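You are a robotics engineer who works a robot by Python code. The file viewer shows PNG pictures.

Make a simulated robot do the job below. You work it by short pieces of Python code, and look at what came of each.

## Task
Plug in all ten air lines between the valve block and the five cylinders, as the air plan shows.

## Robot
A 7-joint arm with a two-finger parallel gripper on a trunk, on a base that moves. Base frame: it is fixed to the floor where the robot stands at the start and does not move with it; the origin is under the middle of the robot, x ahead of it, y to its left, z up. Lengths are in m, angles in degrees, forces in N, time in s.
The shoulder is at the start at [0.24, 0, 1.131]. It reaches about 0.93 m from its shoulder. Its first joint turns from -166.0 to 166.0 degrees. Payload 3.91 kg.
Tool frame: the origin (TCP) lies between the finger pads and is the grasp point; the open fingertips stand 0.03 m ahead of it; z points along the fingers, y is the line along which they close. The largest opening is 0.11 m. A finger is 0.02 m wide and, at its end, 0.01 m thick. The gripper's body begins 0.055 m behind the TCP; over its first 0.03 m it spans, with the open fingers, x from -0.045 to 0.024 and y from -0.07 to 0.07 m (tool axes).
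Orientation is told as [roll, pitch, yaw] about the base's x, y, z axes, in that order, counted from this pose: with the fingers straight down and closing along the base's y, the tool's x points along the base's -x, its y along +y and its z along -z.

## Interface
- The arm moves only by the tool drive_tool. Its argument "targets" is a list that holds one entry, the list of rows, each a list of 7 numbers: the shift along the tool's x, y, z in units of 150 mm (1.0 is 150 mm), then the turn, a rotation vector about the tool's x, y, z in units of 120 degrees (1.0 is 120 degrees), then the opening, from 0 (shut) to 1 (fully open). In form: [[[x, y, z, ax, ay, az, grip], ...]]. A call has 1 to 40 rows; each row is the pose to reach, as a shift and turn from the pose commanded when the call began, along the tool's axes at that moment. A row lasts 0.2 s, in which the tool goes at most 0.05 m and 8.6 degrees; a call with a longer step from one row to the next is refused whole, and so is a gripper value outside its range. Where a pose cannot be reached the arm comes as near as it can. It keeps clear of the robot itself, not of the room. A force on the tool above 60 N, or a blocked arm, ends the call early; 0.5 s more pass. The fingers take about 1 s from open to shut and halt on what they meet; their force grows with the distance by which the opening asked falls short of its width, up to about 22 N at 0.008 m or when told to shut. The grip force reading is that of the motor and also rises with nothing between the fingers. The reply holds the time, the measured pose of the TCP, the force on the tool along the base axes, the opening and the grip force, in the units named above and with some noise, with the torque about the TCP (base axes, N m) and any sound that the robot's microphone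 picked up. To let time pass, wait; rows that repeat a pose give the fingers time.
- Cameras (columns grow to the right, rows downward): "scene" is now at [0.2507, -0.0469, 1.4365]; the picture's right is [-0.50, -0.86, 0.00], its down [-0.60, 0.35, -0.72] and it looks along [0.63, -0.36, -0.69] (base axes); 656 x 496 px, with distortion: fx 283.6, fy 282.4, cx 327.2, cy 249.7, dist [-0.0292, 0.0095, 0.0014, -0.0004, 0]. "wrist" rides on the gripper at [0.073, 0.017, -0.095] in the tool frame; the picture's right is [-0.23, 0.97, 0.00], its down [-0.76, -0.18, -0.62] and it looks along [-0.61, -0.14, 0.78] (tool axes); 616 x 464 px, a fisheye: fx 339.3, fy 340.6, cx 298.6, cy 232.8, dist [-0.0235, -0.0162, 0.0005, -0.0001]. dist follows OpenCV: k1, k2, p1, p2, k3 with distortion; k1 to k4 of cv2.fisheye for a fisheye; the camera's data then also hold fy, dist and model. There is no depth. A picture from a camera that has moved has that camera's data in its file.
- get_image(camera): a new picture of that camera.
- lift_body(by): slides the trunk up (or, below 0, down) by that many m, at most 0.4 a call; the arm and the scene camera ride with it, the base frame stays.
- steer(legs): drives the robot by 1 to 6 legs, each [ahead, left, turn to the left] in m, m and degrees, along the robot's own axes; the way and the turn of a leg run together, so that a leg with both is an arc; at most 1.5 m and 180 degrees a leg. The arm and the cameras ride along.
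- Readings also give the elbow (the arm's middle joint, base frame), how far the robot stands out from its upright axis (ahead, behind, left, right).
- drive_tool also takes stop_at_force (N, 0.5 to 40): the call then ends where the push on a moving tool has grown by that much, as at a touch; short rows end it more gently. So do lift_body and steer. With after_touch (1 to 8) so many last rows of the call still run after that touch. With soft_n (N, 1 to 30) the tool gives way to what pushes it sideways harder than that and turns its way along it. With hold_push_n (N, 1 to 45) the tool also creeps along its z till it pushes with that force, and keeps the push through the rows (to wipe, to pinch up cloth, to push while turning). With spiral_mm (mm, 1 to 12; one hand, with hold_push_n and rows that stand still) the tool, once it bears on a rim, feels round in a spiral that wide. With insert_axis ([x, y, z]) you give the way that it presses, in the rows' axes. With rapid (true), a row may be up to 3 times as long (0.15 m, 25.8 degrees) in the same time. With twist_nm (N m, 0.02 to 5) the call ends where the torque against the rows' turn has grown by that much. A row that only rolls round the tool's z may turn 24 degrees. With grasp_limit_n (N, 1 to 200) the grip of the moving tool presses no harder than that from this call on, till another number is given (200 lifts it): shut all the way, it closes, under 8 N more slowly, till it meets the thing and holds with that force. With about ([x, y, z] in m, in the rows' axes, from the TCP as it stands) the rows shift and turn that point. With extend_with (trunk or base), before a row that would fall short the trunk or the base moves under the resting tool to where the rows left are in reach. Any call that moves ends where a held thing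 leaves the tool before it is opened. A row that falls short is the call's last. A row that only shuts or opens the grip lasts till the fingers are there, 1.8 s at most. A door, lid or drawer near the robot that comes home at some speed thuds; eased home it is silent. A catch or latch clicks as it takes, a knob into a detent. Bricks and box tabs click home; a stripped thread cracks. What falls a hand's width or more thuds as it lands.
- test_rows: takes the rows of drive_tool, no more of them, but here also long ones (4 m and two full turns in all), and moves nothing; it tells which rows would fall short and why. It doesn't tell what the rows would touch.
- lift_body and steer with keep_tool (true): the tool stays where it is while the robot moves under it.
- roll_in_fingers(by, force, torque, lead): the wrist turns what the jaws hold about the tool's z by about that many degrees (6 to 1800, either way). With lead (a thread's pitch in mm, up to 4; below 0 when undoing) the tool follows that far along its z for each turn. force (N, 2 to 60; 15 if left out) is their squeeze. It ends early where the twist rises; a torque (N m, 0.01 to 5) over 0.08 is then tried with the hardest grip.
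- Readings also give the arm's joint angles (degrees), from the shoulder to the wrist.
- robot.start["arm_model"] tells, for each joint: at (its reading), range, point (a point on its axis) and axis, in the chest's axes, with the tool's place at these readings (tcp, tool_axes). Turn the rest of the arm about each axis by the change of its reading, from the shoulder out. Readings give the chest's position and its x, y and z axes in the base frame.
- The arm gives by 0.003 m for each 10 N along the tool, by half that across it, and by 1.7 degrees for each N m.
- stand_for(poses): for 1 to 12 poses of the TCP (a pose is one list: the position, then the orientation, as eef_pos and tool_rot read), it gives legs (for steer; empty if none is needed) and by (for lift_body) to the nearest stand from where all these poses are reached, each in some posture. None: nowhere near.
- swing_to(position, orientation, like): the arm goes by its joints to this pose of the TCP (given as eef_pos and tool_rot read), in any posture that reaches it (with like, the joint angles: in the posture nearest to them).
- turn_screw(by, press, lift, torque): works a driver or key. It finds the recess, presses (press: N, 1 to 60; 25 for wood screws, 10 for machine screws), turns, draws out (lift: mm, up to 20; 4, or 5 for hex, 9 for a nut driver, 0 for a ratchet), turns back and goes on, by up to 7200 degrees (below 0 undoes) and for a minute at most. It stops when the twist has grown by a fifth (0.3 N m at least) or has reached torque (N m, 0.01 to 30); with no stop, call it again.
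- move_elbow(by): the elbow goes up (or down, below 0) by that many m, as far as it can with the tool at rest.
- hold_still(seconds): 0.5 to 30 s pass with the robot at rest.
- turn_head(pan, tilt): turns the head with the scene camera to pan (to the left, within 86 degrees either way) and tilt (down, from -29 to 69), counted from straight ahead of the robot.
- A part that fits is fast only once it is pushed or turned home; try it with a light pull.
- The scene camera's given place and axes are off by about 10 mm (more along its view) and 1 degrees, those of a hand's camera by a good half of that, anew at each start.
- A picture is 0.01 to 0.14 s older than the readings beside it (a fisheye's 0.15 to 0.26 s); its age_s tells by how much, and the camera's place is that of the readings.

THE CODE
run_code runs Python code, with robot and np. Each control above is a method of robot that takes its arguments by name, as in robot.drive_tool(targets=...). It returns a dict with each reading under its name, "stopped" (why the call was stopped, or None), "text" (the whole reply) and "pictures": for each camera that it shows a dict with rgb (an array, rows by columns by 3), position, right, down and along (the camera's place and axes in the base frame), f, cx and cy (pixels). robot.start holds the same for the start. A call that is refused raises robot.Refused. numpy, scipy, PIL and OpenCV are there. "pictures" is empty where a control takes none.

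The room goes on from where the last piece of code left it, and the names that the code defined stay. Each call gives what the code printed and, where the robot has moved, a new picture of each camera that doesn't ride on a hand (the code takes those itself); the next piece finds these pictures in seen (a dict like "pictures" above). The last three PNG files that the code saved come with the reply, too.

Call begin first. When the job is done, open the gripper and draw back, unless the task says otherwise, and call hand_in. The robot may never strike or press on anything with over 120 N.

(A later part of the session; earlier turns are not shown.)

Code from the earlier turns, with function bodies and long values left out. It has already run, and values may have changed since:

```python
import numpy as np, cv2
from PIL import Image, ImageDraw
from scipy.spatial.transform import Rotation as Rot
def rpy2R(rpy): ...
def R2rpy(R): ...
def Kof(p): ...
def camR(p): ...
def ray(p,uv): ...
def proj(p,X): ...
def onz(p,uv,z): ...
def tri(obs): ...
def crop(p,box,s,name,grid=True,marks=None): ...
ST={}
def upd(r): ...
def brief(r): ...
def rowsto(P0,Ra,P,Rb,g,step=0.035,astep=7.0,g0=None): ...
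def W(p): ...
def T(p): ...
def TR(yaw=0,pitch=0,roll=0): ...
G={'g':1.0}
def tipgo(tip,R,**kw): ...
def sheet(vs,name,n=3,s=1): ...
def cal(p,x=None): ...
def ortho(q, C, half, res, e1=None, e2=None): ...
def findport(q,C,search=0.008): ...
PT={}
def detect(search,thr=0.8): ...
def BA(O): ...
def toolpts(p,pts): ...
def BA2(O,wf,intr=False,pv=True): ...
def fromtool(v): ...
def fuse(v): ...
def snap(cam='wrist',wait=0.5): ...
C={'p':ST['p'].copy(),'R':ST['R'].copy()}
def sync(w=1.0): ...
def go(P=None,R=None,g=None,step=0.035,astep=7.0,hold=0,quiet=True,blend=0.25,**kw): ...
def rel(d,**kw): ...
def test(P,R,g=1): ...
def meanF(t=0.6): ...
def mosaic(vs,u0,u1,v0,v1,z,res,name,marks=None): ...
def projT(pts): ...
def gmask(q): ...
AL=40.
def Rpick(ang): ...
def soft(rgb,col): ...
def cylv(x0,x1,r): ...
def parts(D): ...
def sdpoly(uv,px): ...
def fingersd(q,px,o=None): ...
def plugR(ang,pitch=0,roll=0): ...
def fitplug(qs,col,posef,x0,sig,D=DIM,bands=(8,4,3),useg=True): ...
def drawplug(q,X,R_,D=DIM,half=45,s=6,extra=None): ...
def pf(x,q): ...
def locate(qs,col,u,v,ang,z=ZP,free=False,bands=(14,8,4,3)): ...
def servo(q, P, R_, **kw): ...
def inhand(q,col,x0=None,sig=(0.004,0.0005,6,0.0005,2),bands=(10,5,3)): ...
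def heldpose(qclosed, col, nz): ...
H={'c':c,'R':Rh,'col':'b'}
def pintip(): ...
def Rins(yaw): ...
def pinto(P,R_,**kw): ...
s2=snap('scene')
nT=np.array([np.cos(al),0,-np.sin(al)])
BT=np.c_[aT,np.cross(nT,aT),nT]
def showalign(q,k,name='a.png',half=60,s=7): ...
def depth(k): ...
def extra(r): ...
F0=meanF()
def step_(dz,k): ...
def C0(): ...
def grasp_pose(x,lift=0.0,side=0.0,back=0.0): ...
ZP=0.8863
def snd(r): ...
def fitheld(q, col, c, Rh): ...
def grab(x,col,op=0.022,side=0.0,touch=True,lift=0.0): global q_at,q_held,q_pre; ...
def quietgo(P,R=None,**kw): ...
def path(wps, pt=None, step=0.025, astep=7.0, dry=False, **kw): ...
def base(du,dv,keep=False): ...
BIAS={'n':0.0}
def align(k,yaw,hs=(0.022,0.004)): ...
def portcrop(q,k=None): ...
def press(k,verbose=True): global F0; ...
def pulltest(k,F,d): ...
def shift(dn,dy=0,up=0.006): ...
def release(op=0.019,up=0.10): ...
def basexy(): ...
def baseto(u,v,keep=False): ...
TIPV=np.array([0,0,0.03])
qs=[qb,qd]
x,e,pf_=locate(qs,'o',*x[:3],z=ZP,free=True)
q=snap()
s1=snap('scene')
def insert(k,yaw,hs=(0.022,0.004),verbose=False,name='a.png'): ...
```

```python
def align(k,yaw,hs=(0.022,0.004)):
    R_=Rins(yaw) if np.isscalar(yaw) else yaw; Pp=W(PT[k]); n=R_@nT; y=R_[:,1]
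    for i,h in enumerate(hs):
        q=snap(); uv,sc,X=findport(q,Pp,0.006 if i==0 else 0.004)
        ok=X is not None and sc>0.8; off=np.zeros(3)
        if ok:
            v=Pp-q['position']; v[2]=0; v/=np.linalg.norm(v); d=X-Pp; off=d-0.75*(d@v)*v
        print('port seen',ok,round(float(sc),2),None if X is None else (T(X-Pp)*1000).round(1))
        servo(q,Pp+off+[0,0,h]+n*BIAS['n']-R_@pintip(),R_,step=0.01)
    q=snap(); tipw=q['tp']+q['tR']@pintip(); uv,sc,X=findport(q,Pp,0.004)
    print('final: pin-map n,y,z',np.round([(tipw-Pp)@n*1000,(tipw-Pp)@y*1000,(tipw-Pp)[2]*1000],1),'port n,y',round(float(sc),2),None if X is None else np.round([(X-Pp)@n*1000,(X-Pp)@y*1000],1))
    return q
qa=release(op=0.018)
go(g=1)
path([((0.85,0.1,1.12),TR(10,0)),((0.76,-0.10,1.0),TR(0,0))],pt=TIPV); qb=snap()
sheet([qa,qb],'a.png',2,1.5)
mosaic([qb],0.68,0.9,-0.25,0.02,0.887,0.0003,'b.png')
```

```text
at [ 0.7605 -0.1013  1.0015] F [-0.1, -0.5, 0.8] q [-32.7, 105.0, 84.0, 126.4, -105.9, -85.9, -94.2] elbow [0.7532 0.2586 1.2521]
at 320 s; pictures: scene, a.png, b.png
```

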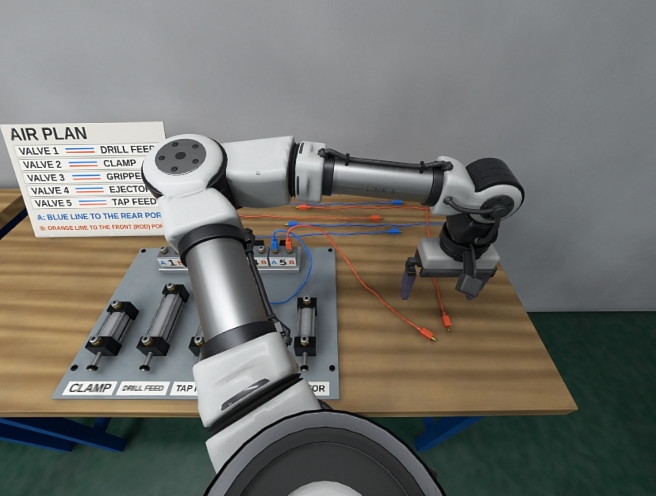

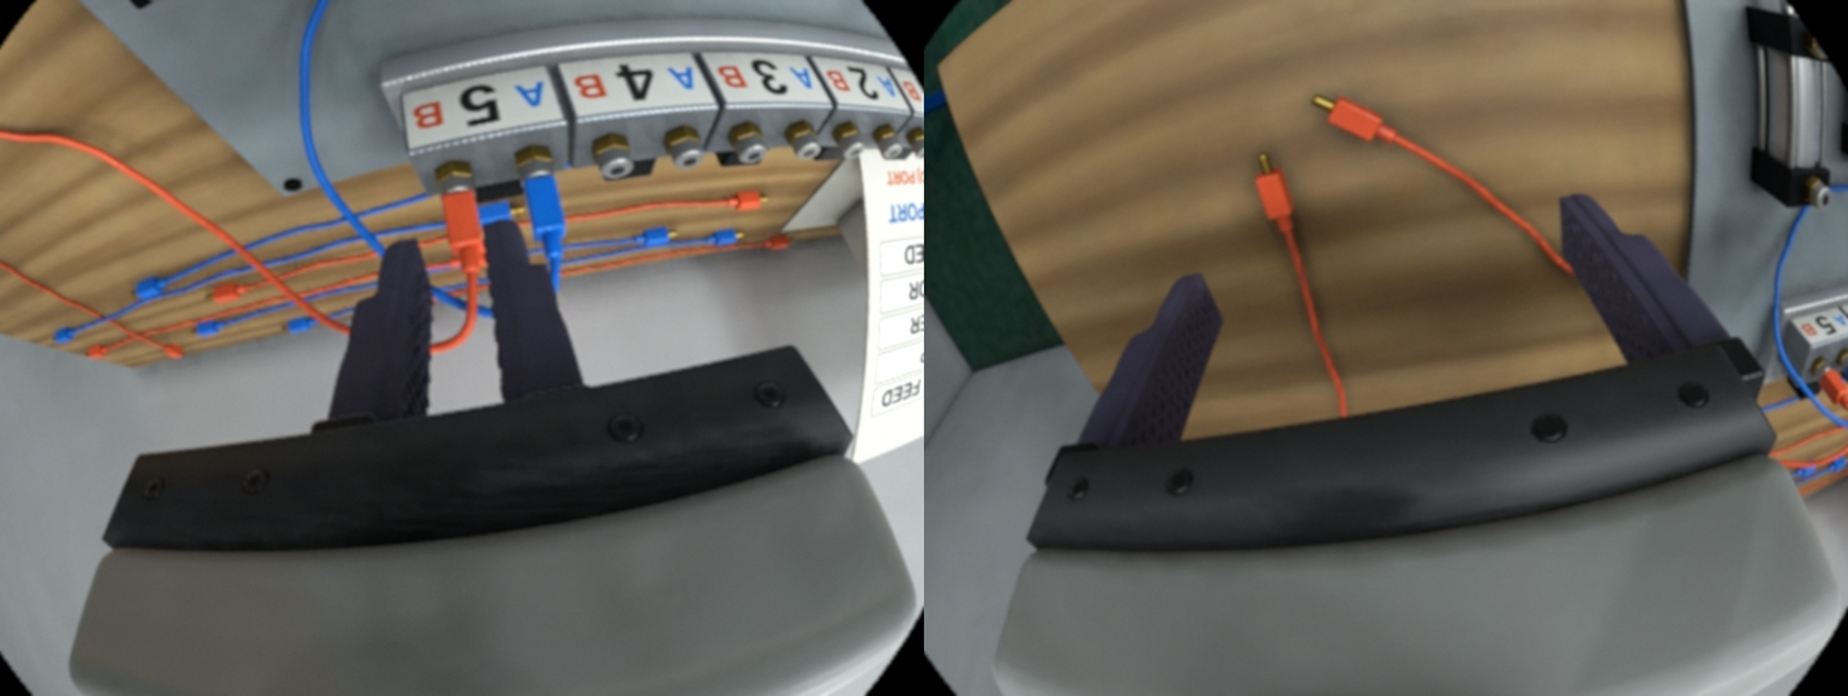

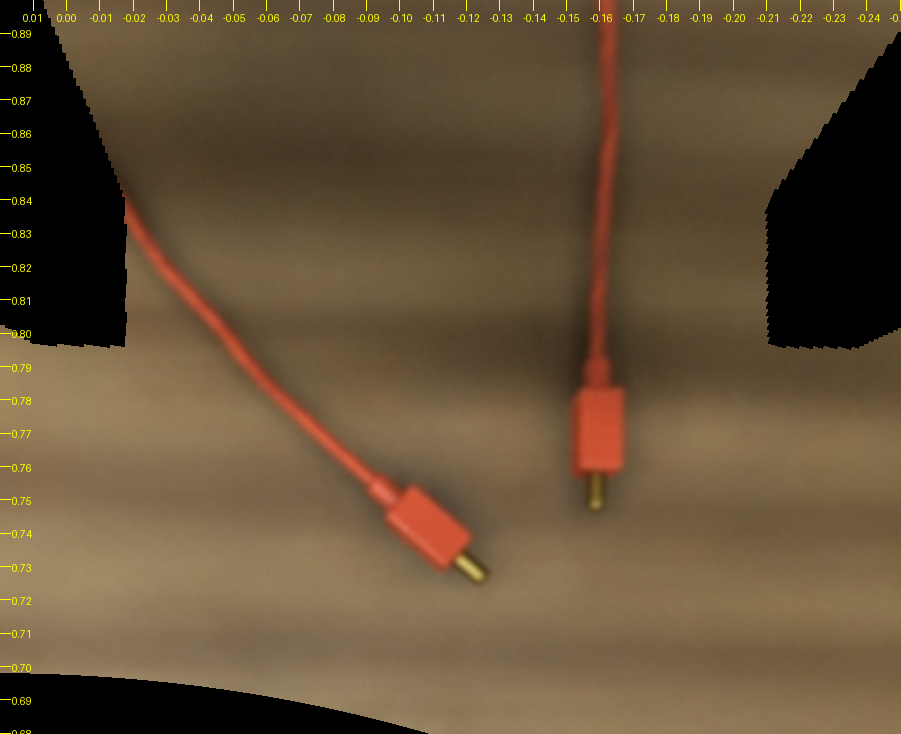

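```python
def survey(col,u,v,ang,sideyaw,z=ZP,extra_views=(),via=()):
    global qs
    path(list(via)+[((u,v,max(0.96,z+0.07)),TR(sideyaw,-15))],pt=TIPV); 
    if G['g']<0.39: go(g=0.4,hold=2)
    qb=snap()
    x=np.array([u,v,ang,z,0,0]); P,R_=grasp_pose(x,lift=0.06)
    Rm=Rot.from_matrix([C['R'],R_]).mean().as_matrix()
    G['g']=0.4
    path([((u,v,z+0.10),Rm),(T(P+R_@TIPV),R_)],pt=TIPV); qd=snap()
    qs=[qb,qd]+list(extra_views)
    x,e,pf_=locate(qs,col,u,v,ang,z=z+0.0005,free=True); print('plug',x,round(e,3))
    Image.fromarray(np.hstack([drawplug(q,*pf_(x,q),half=55,s=5) for q in qs])).save('b.png')
    return x,e
x,e=survey('o',0.742,-0.109,-132,-40,extra_views=[qb])
if e<0.22 and abs(x[5])<10:
    x[5]=0; grab(x,'o',op=0.024)
```

```text
at [ 0.7435 -0.1091  0.9596] F [0.8, -0.6, -0.5] q [-37.0, 100.1, 87.4, 140.8, -84.8, -77.5, -66.2] elbow [0.7509 0.2856 1.2204]
at [ 0.7369 -0.1127  0.9481] F [-0.3, 0.0, 0.2] q [-49.0, 82.8, 94.3, 119.0, -128.0, -68.7, -109.3] elbow [0.7046 0.3451 1.1047]
plug [   0.7422   -0.108  -129.7645    0.8858   -3.7664    2.7289] 0.14
refit [   0.7412   -0.108  -130.8176] 0.113 shift mm [-1. -0.]
touch True above planned mm 0.4
opening 0.012 held a,n mm -0.1 -0.9 fit 0.6 0.14
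at 336 s; pictures: scene, b.png, a.png
```

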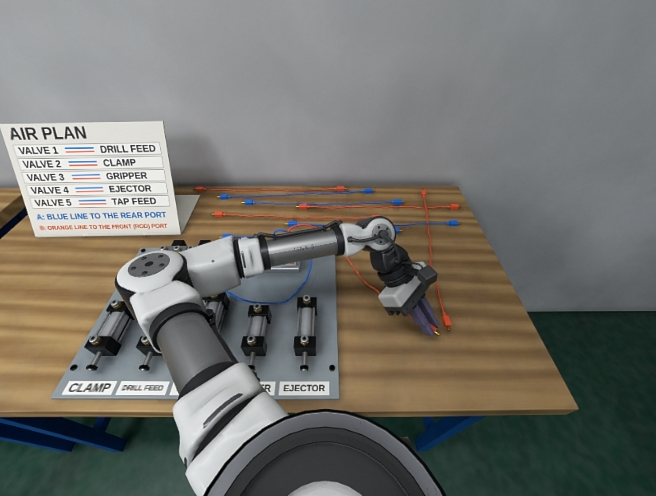

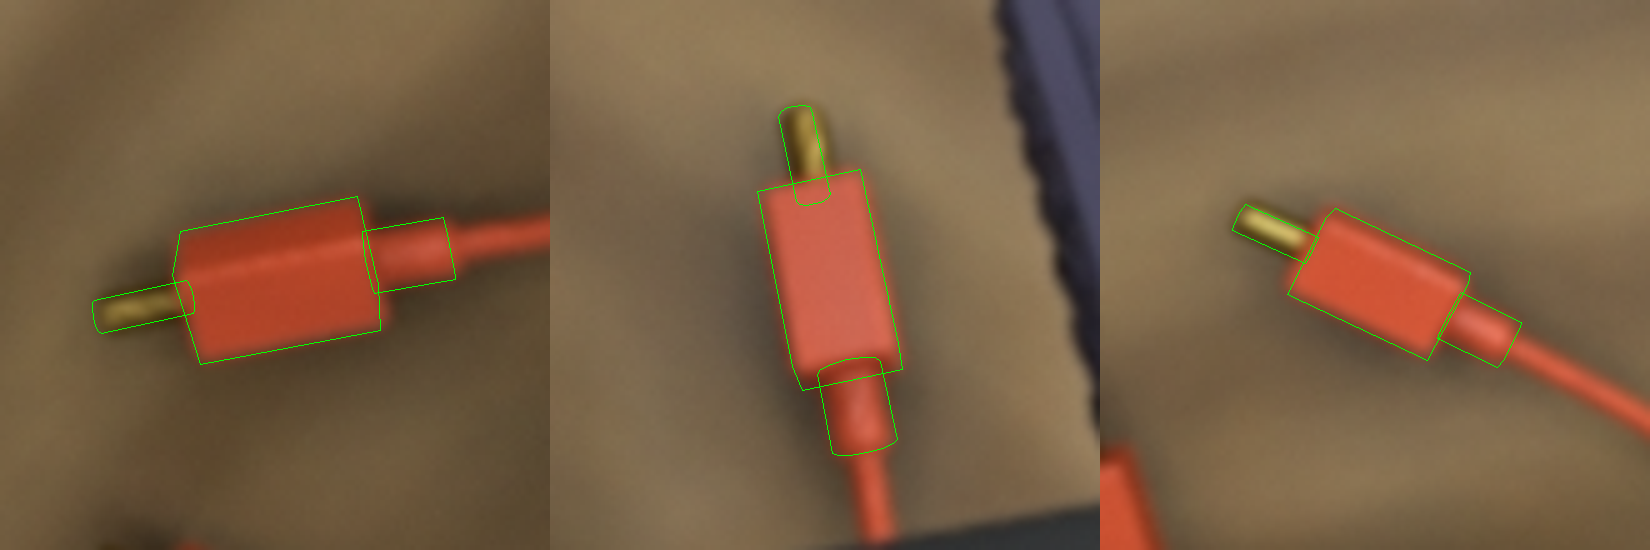

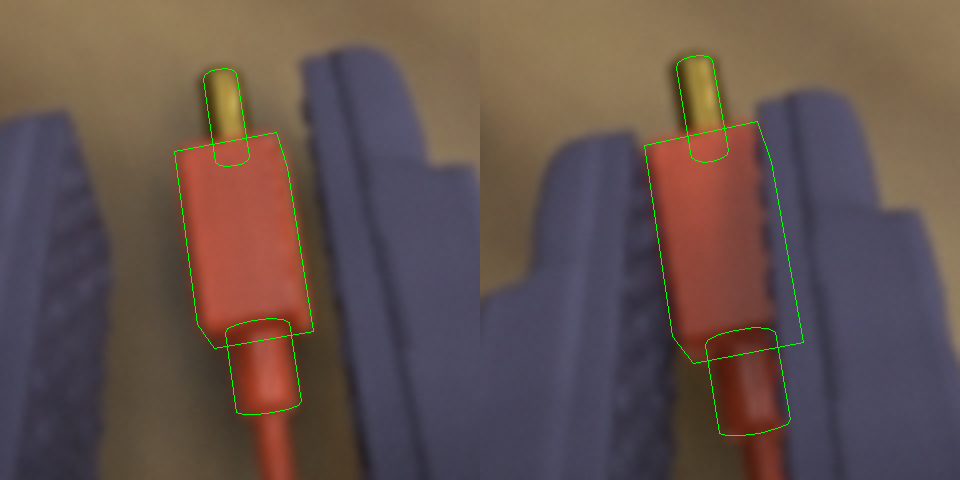

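```python
def Rins(yaw): return TR(yaw,-AL)@BT@H['R'].T
H['R']=BT@Rot.from_euler('y',-3.5,degrees=True).as_matrix()
print(H['R'][:,0]@nT)
path([((0.77,-0.05,1.02),TR(45,15))])
baseto(0.02,0.15,True)
path([((0.76,0.05,1.10),Rins(30)),((0.72,0.2,1.11),Rins(0)),((0.705,0.33,1.08),Rins(-30))])
s1=snap('scene')
path([((0.703,0.345,0.985),Rins(-35))])
q=snap(); sheet([q],'a.png',1,1.5); crop(s1,(150,130,500,340),4,'b.png')
```

```text
0.06104853953485688
at [ 0.7686 -0.0502  1.0192] F [0.2, -0.9, 0.1] q [-49.6, 107.8, 82.5, 123.4, -122.1, -79.3, -117.9] elbow [0.6951 0.3383 1.2691]
base [0.0163 0.1516] -24.6 dt 4.7 tool [ 0.7809 -0.0358  1.0593] None  [-26.9, 103.7, 90.4, 81.8, -118.0, -88.8, -100.2]
at [0.7065 0.3285 1.0831] F [-0.2, 1.2, -0.6] q [-95.6, 80.1, 65.1, 120.5, -98.5, -72.8, 5.6] elbow [0.2513 0.5084 1.1066]
at [0.7013 0.3441 0.9853] F [-0.5, 0.0, -0.4] q [-99.5, 70.4, 75.2, 119.3, -93.5, -70.9, 19.3] elbow [0.2371 0.4921 1.047 ]
at 350 s; pictures: scene, a.png, b.png
```

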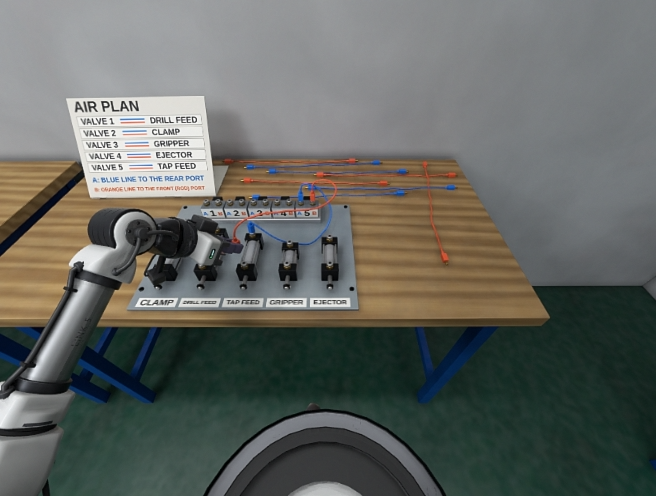

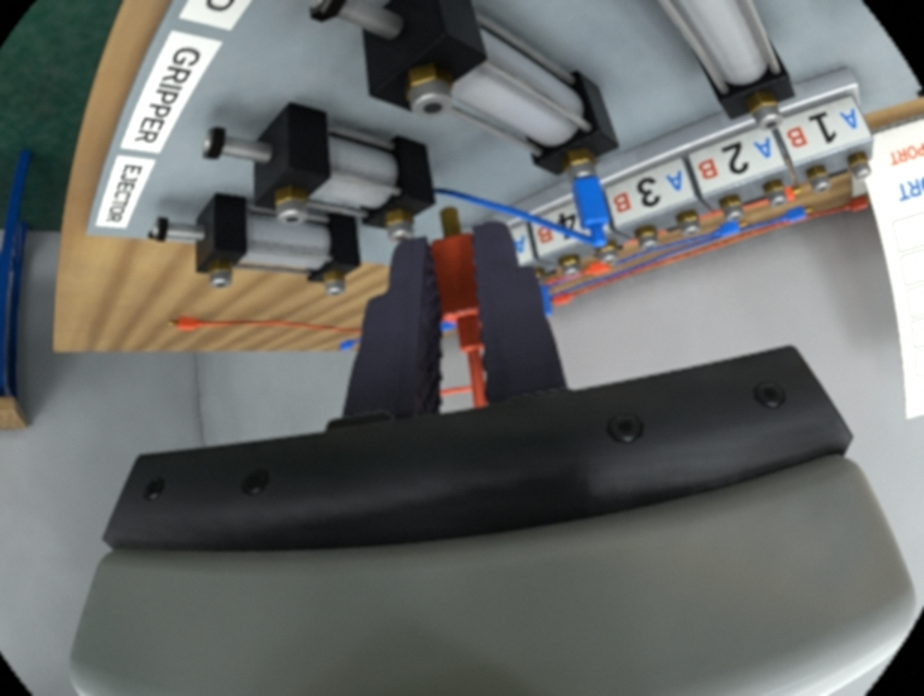

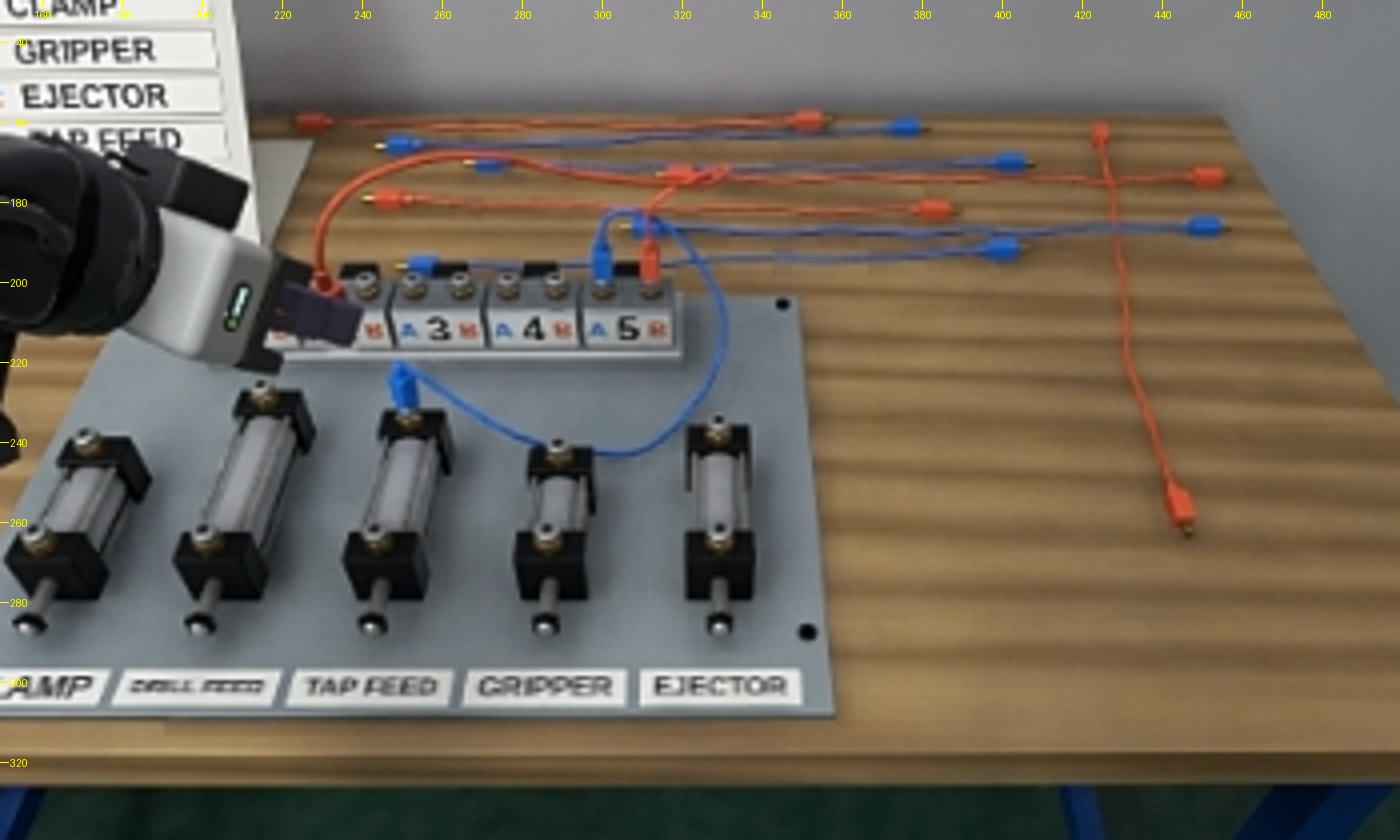

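```python
res=insert('taF',-35)
if res=='ok':
    qa=release(); go(g=1)
    path([((0.70,0.36,1.16),TR(-20,0)),((0.84,0.26,1.16),TR(0,0))],pt=TIPV); qb=snap()
    path([((0.75,0.5,1.18),TR(0,0))],pt=TIPV); s1=snap('scene')
    sheet([qa,qb],'c.png',2,1.5); crop(s1,(150,130,500,340),4,'b.png')
```

```text
port seen True 0.95 [-0.2 -0.4  0. ]
port seen True 0.95 [-1.1  1.2  0. ]
final: pin-map n,y,z [1.  0.1 4.2] port n,y 0.85 [ 1.6 -0.2]
ON THE RIM
retry at (-0.0017, 0)
ON THE RIM
retry at (0.0017, 0)
ON THE RIM
retry at (-0.0034, 0)
seated depth 11.0 ['snap'] side shift n,y mm -0.9 -0.4 rest F n,y -3.1 0.3
pull [-3.6  0.3 -5.2] depth 10.9 []
taF ok
at [0.84   0.2586 1.1606] F [0.3, -0.4, -0.3] q [-46.8, 113.6, 85.6, 66.5, -110.5, -103.1, -23.0] elbow [0.5059 0.3661 1.3021]
at [0.7505 0.5018 1.1803] F [-0.4, 0.2, -0.5] q [-68.0, 112.7, 82.4, 59.5, -106.7, -107.4, 4.4] elbow [0.4138 0.4407 1.2971]
at 403 s; pictures: scene, a.png, c.png, b.png
```

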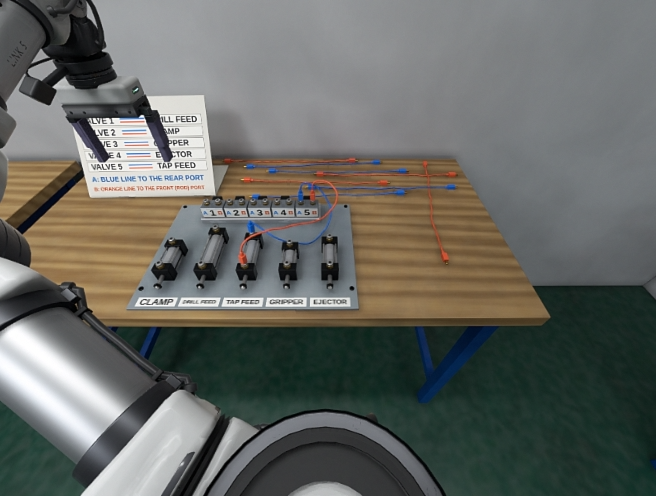

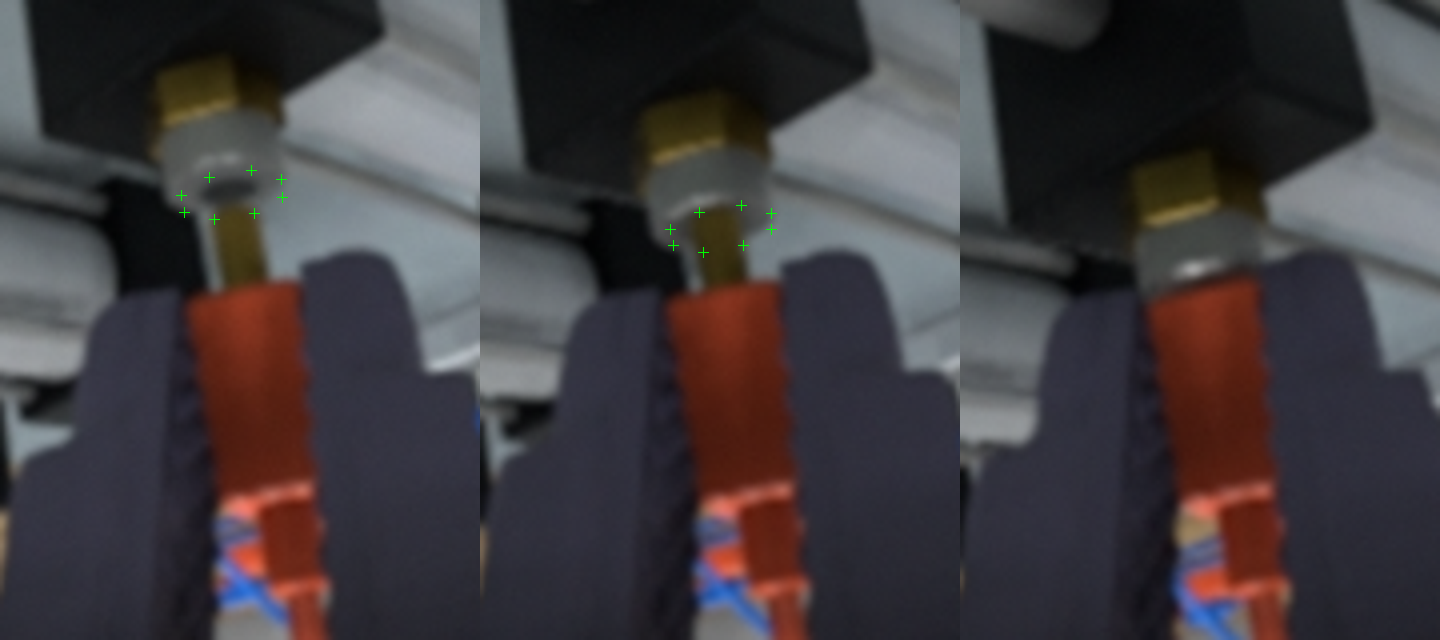

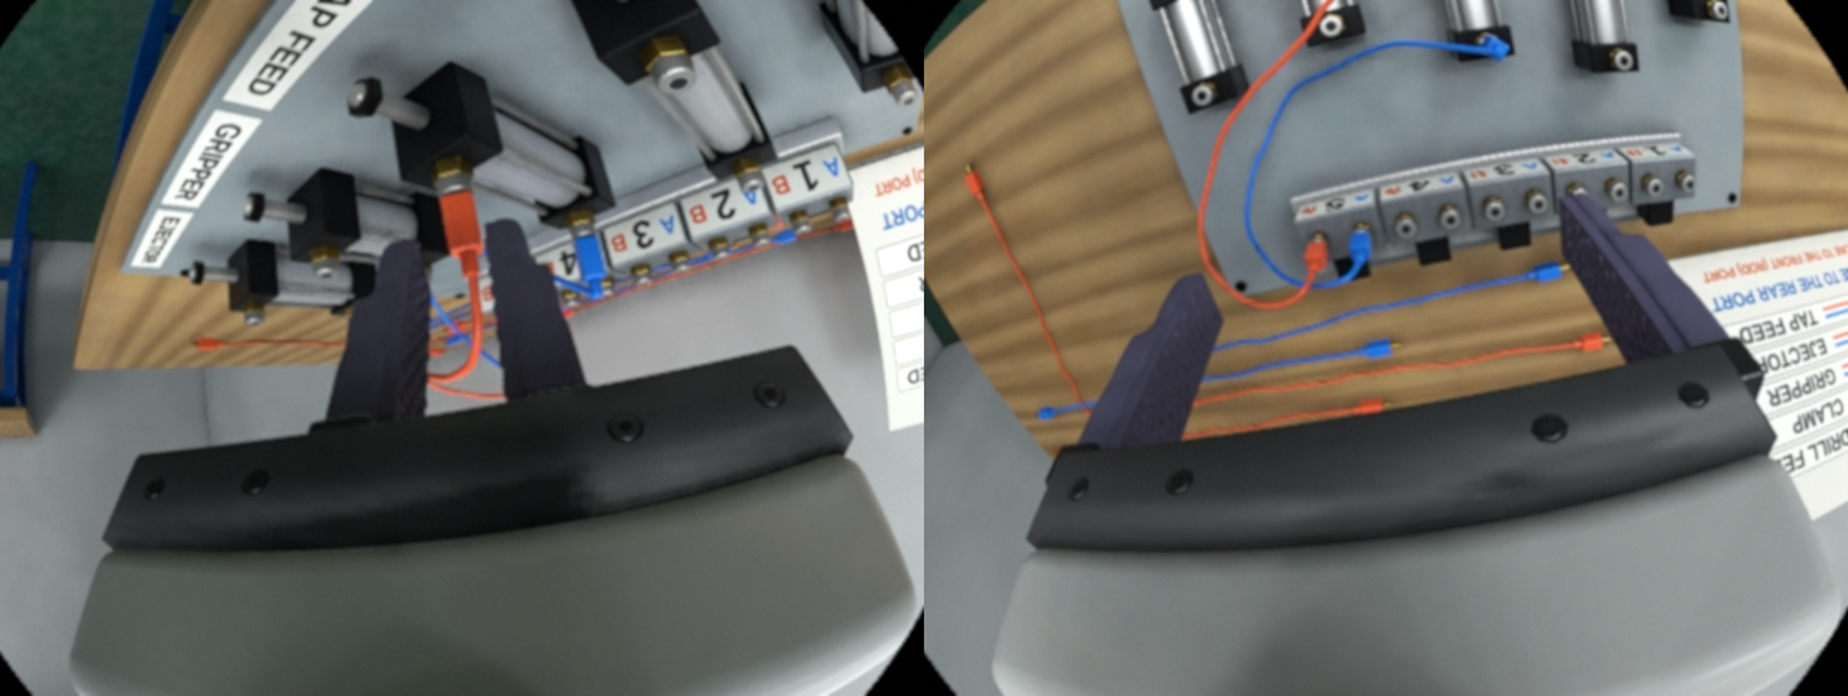

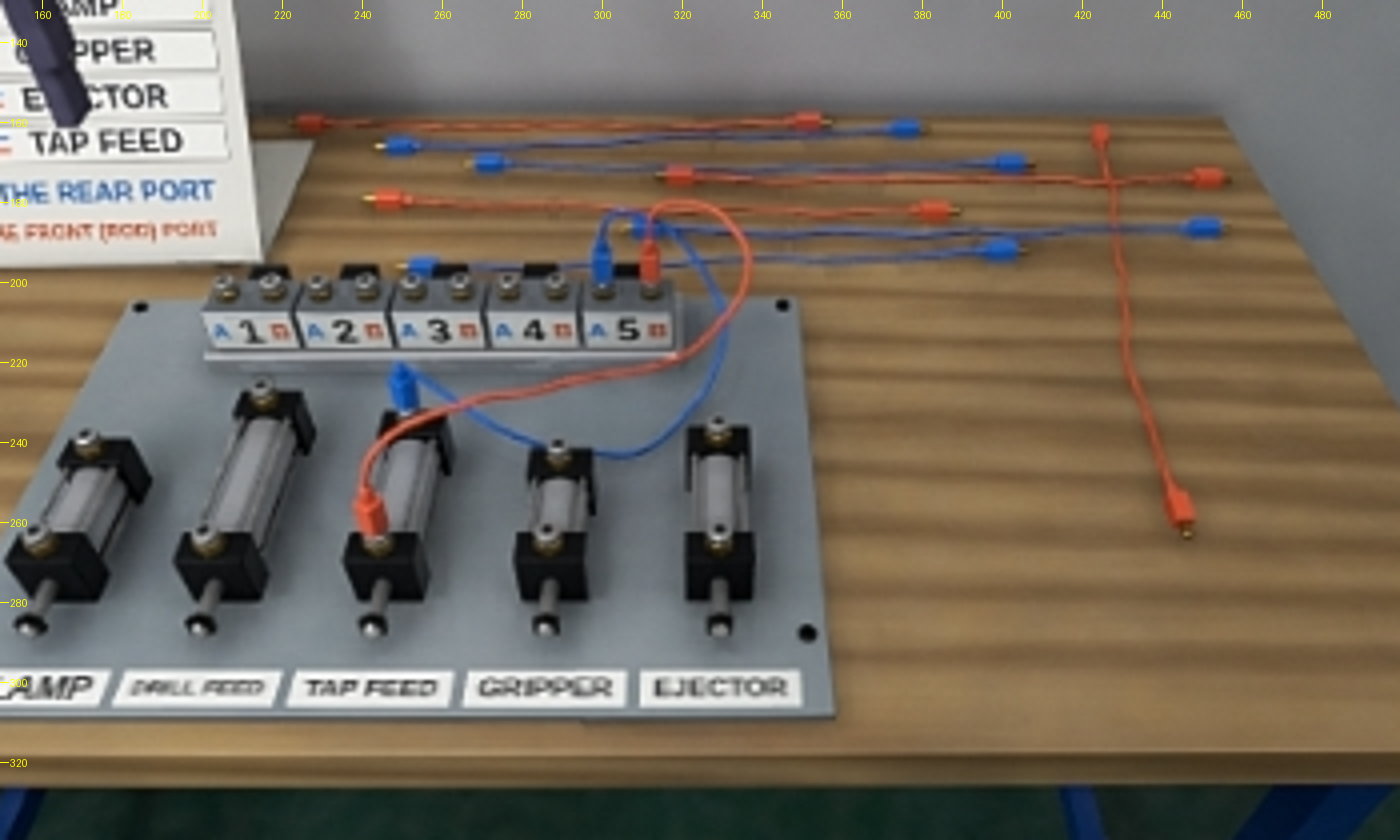

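```python
ims=[]
for qq in (q_held,q):
    ims.append(drawplug(qq,qq['tp']+qq['tR']@H['c'],qq['tR']@H['R'],half=62,s=7))
Image.fromarray(np.hstack(ims)).save('a.png')
```

```text
at 403 s; pictures: a.png
```

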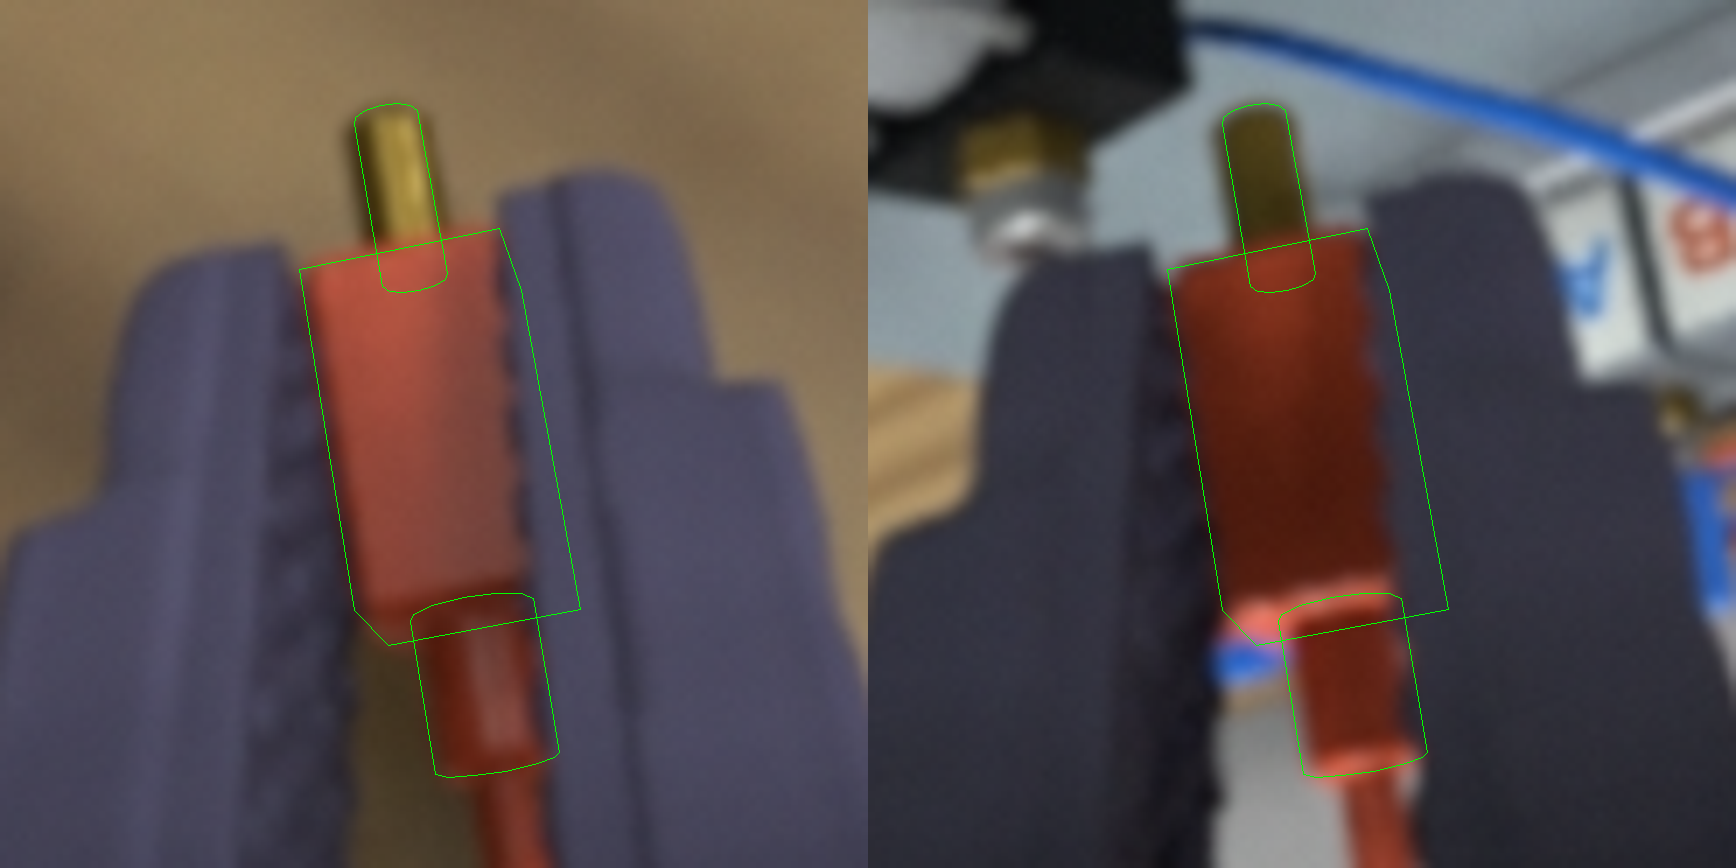

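```python
BIAS['n']=-0.001
def pinoff(k):
    d=ST['p']+ST['R']@pintip()-W(PT[k]); n=ST['R']@H['R'][:,2]
    return np.round([d@n*1000,d@ST['R'][:,1]*1000],1)
def press(k,verbose=True):
    global F0,FL
    F0=meanF(0.8); heard=[]; lat=np.zeros(3); d0=depth(k); cmd=0; Fs=[]; n=C['R']@H['R'][:,2]; y=C['R'][:,1]
    for i in range(30):
        dz=0.002 if d0+cmd*1000<-2.5 else 0.0015
        mv=np.zeros(3)
        if Fs and np.hypot(*Fs[-1][:2])>1.5:
            mv[:2]=Fs[-1][:2]*0.00018; nn=np.linalg.norm(mv)
            if nn>0.0007: mv*=0.0007/nn
        lat+=mv; cmd+=dz
        r=quietgo(C['p']+W(mv)-[0,0,dz]); heard+=snd(r)
        F=T(meanF(0.5)-F0); heard+=snd(ST['r']); Fs.append(F); d=depth(k); FL=np.array([W(F)@n,W(F)@y])
        if verbose: print('  cmd %.1f depth %.1f Fn,y %s Fz %.1f %s'%(d0+cmd*1000,d,FL.round(1),F[2],heard))
        if d<1.7 and F[2]>5.5: print('ON THE RIM depth %.1f'%d,'Fn,y',FL.round(1),'Fz',F[2].round(1),'pin-map',pinoff(k)); return 'rim'
        if heard and F[2]>14.5: break
        if F[2]>22 or np.hypot(*F[:2])>12: print('NO SNAP at',F,d); return 'stuck'
    else: return 'nothing'
    print('seated depth %.1f'%d,heard,'pin-map n,y',pinoff(k),'Fn,y',FL.round(1))
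    return pulltest(k,F,d)
def insert(k,yaw,hs=(0.022,0.004),verbose=False,name='a.png'):
    q=align(k,yaw,hs); ims=[portcrop(q,k)]; cur=0; res=press(k,verbose)
    if res=='rim':
        ims.append(portcrop(snap(),k)); s=1 if FL[0]>0.8 else -1
        for off in [s*0.0018,s*0.0036,-s*0.0018,-s*0.0036]:
            shift(off-cur); cur=off; print('retry at',off); res=press(k,verbose)
            if res!='rim': break
    ims.append(portcrop(snap())); Image.fromarray(np.hstack(ims)).save(name)
    print(k,res); return res
def flat(x):
    x=x.copy(); x[4]+=3
    if abs(x[4])<4 and x[3]<ZP+0.0015: x[4]=0; x[3]=ZP
    if abs(x[5])<8: x[5]=0
    return x
path([((0.80,0.2,1.16),TR(0,0))],pt=TIPV)
baseto(0.2,0.03)
x,e=survey('b',1.059,-0.091,-87,0,via=[((1.02,-0.05,1.08),TR(0,0))])
if e<0.22 and abs(x[5])<10: grab(flat(x),'b',op=0.022)
```

```text
at [0.8015 0.2    1.1608] F [-0.1, -0.2, -1.4] q [-49.3, 115.3, 82.6, 79.9, -114.0, -100.9, -34.7] elbow [0.4955 0.3725 1.3139]
base [0.1981 0.0305] -24.8 dt 2.0 tool [0.9828 0.083  1.191 ] None  [-49.4, 115.3, 82.5, 80.0, -114.0, -100.9, -34.7]
at [ 1.0591 -0.0933  0.9603] F [0.3, -0.3, 0.9] q [-29.8, 102.6, 99.2, 85.9, -90.8, -73.4, -56.5] elbow [0.7608 0.1757 1.2296]
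at [ 1.0588 -0.0982  0.9504] F [-0.2, 0.0, -0.2] q [-42.1, 84.0, 89.2, 74.7, -128.7, -63.0, -113.7] elbow [0.7273 0.2447 1.1076]
plug [  1.0586  -0.0916 -86.4485   0.8845  -2.6108  -1.5828] 0.178
refit [  1.0586  -0.092  -87.2946] 0.192 shift mm [ 0.  -0.4]
touch True above planned mm -1.3
opening 0.0118 held a,n mm -0.3 0.9 fit -0.6 0.306
at 425 s; pictures: scene, b.png, a.png
```

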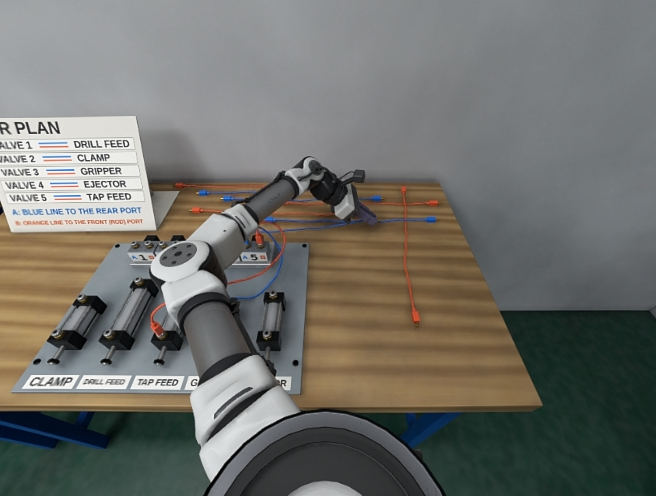

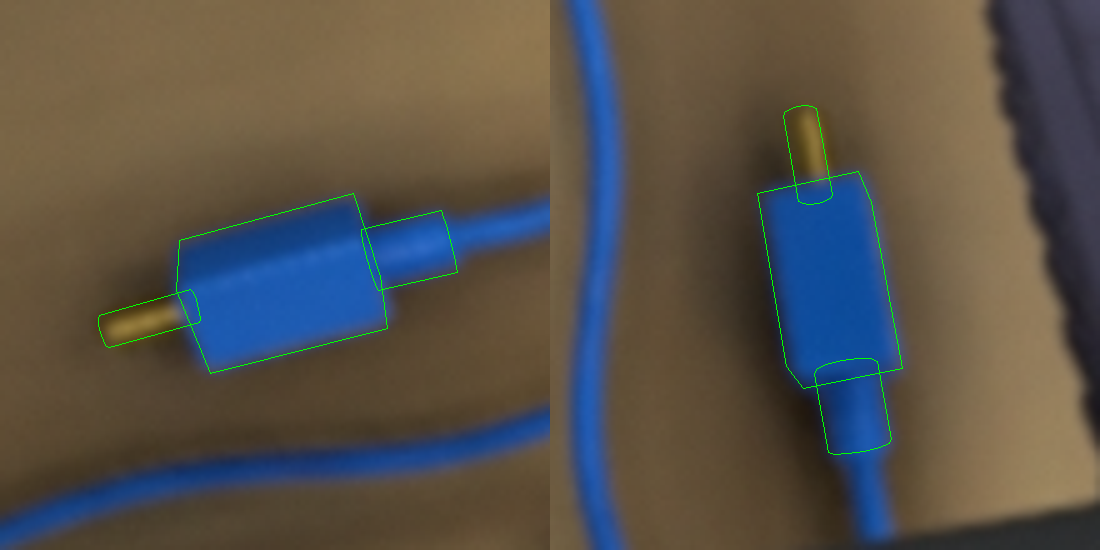

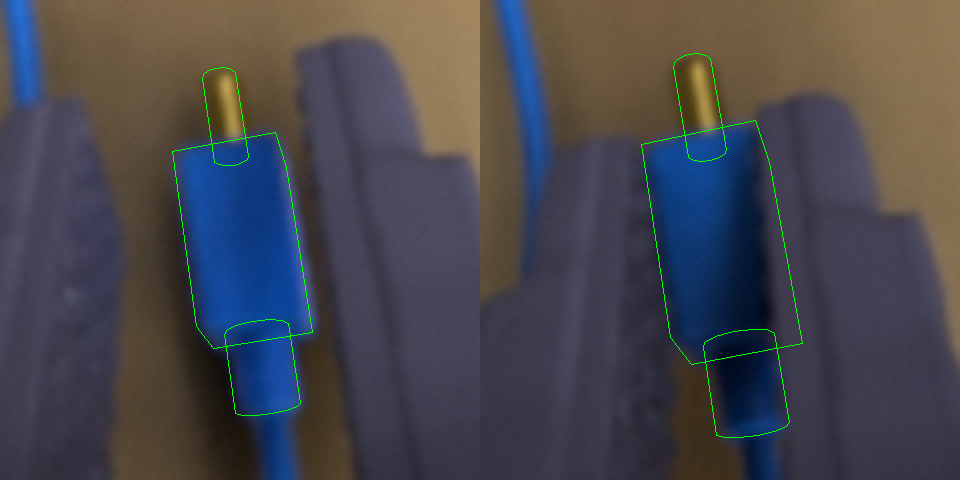

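```python
path([((1.045,-0.14,0.95),C['R']),((1.03,-0.27,1.02),TR(90,35)),((1.0,-0.22,1.18),TR(90,10)),((0.97,-0.12,1.30),TR(80,-10))],step=0.02)
s1=snap('scene',wait=1.5)
path([((0.95,-0.06,1.31),Rins(0)),((0.95,-0.04,1.31),Rins(-80))],step=0.02,astep=5)
s2=snap('scene',wait=2)
Image.fromarray(np.hstack([np.array(crop(s,(220,0,520,340),3,None)) for s in (s1,s2)])).save('a.png')
```

```text
TEST (28 rows): would fall short: row 26, 27, 28 (row 26: joint 2, 6 at its end (1 is at the shoulder); short by 0.017 m and 3.0 degrees; no clear posture reaches the last pose from here; it does with the base 0.0 m ahead and -0.1 to the left; it does with the tool turned by [-8.0, -12.0, -3.0] degrees about the base axes; with extend_with the robot looks for a place from which the rows are in reach)
Traceback (most recent call last):
  File "code48", line 2, in <module>
    path([((1.045,-0.14,0.95),C['R']),((1.03,-0.27,1.02),TR(90,35)),((1.0,-0.22,1.18),TR(90,10)),((0.97,-0.12,1.30),TR(80,-10))],step=0.02)
    ~~~~^^^^^^^^^^^^^^^^^^^^^^^^^^^^^^^^^^^^^^^^^^^^^^^^^^^^^^^^^^^^^^^^^^^^^^^^^^^^^^^^^^^^^^^^^^^^^^^^^^^^^^^^^^^^^^^^^^^^^^^^^^^^^^^^^^^
  File "code32", line 17, in path
    if not dry: raise RuntimeError('path not in reach')
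                ^^^^^^^^^^^^^^^^^^^^^^^^^^^^^^^^^^^^^^^
RuntimeError: path not in reach
at 425 s; pictures: scene
```

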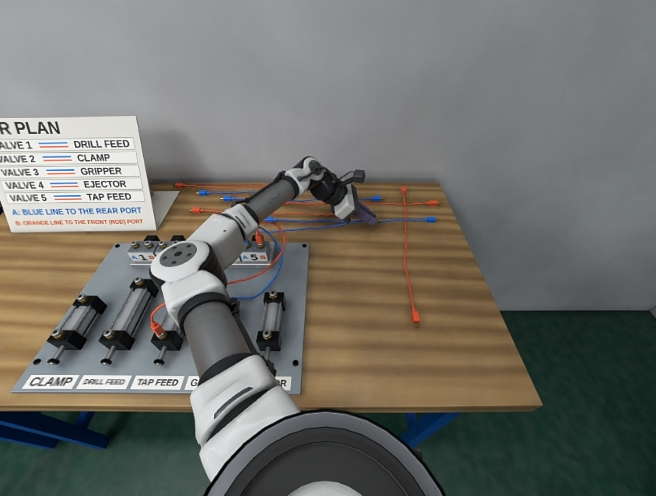

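```python
path([((1.045,-0.14,0.95),C['R']),((1.03,-0.27,1.02),TR(90,35)),((1.0,-0.22,1.15),TR(70,0)),((0.98,-0.14,1.24),TR(35,-35)),((0.95,-0.08,1.31),TR(0,-50))],step=0.02)
s1=snap('scene',wait=2)
crop(s1,(220,0,520,340),3,'a.png')
```

```text
at [ 0.9478 -0.0773  1.3114] F [-0.1, -0.6, 0.0] q [-44.6, 115.1, 52.3, 107.8, -79.3, -97.9, -65.9] elbow [0.6829 0.2359 1.3164]
at 434 s; pictures: scene, a.png
```

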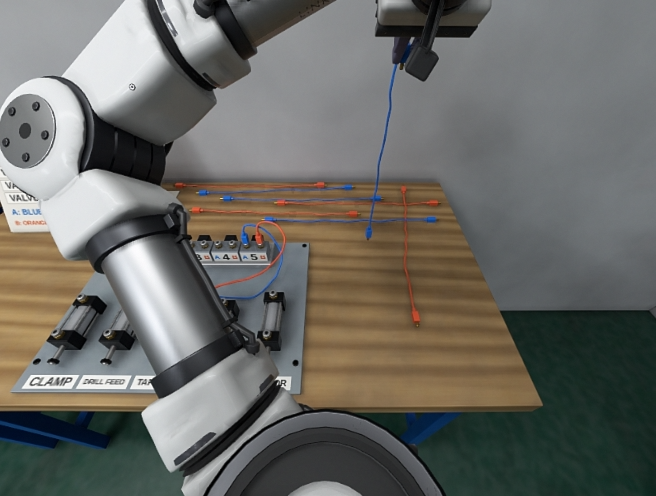

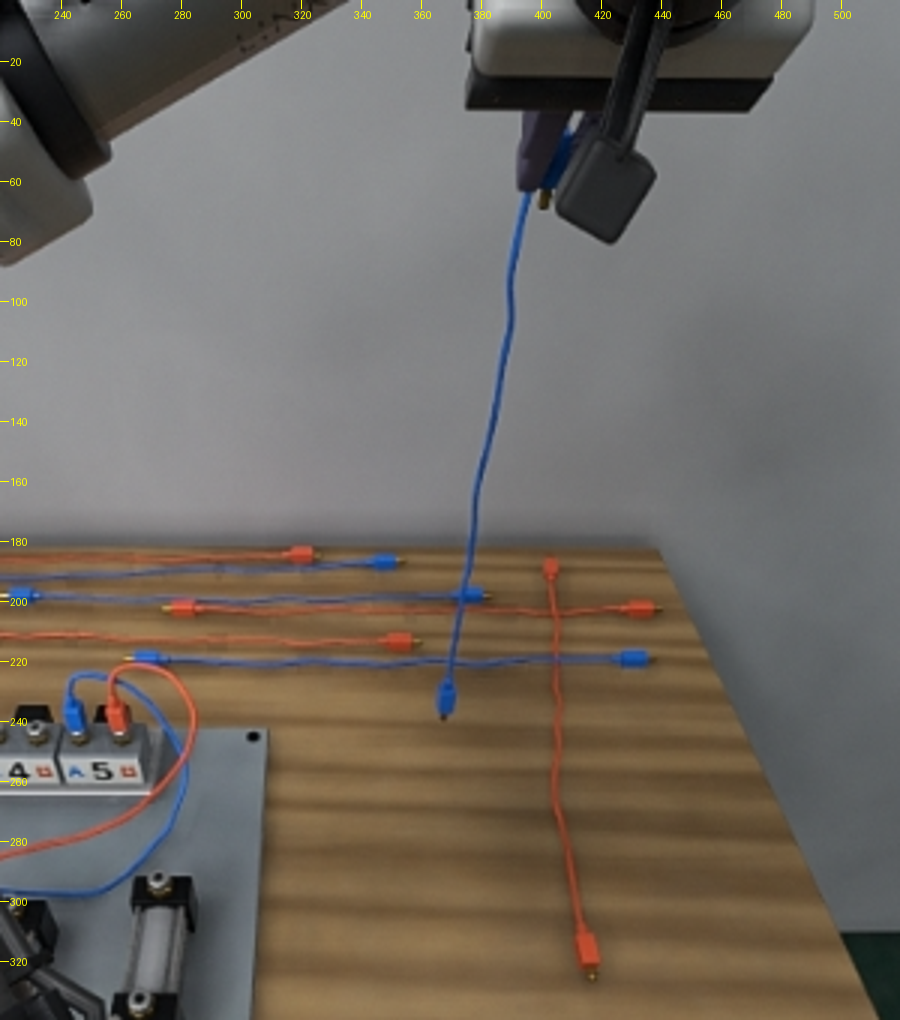

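```python
path([((0.95,-0.03,1.26),TR(-20,-48)),((0.96,0.07,1.19),Rins(-45)),((0.96,0.18,1.125),Rins(-70)),((0.945,0.28,1.05),Rins(-80)),((0.9316,0.2946,0.99),Rins(-80))],step=0.015)
q=snap(); s1=snap('scene'); sheet([q],'a.png',1,1.5); crop(s1,(130,130,480,340),4,'b.png')
```

```text
at [0.9314 0.2932 0.9887] F [0.0, 0.6, 0.0] q [-73.9, 77.5, 65.4, 72.4, -110.9, -102.7, 75.9] elbow [0.5667 0.3636 1.0762]
at 444 s; pictures: scene, a.png, b.png
```

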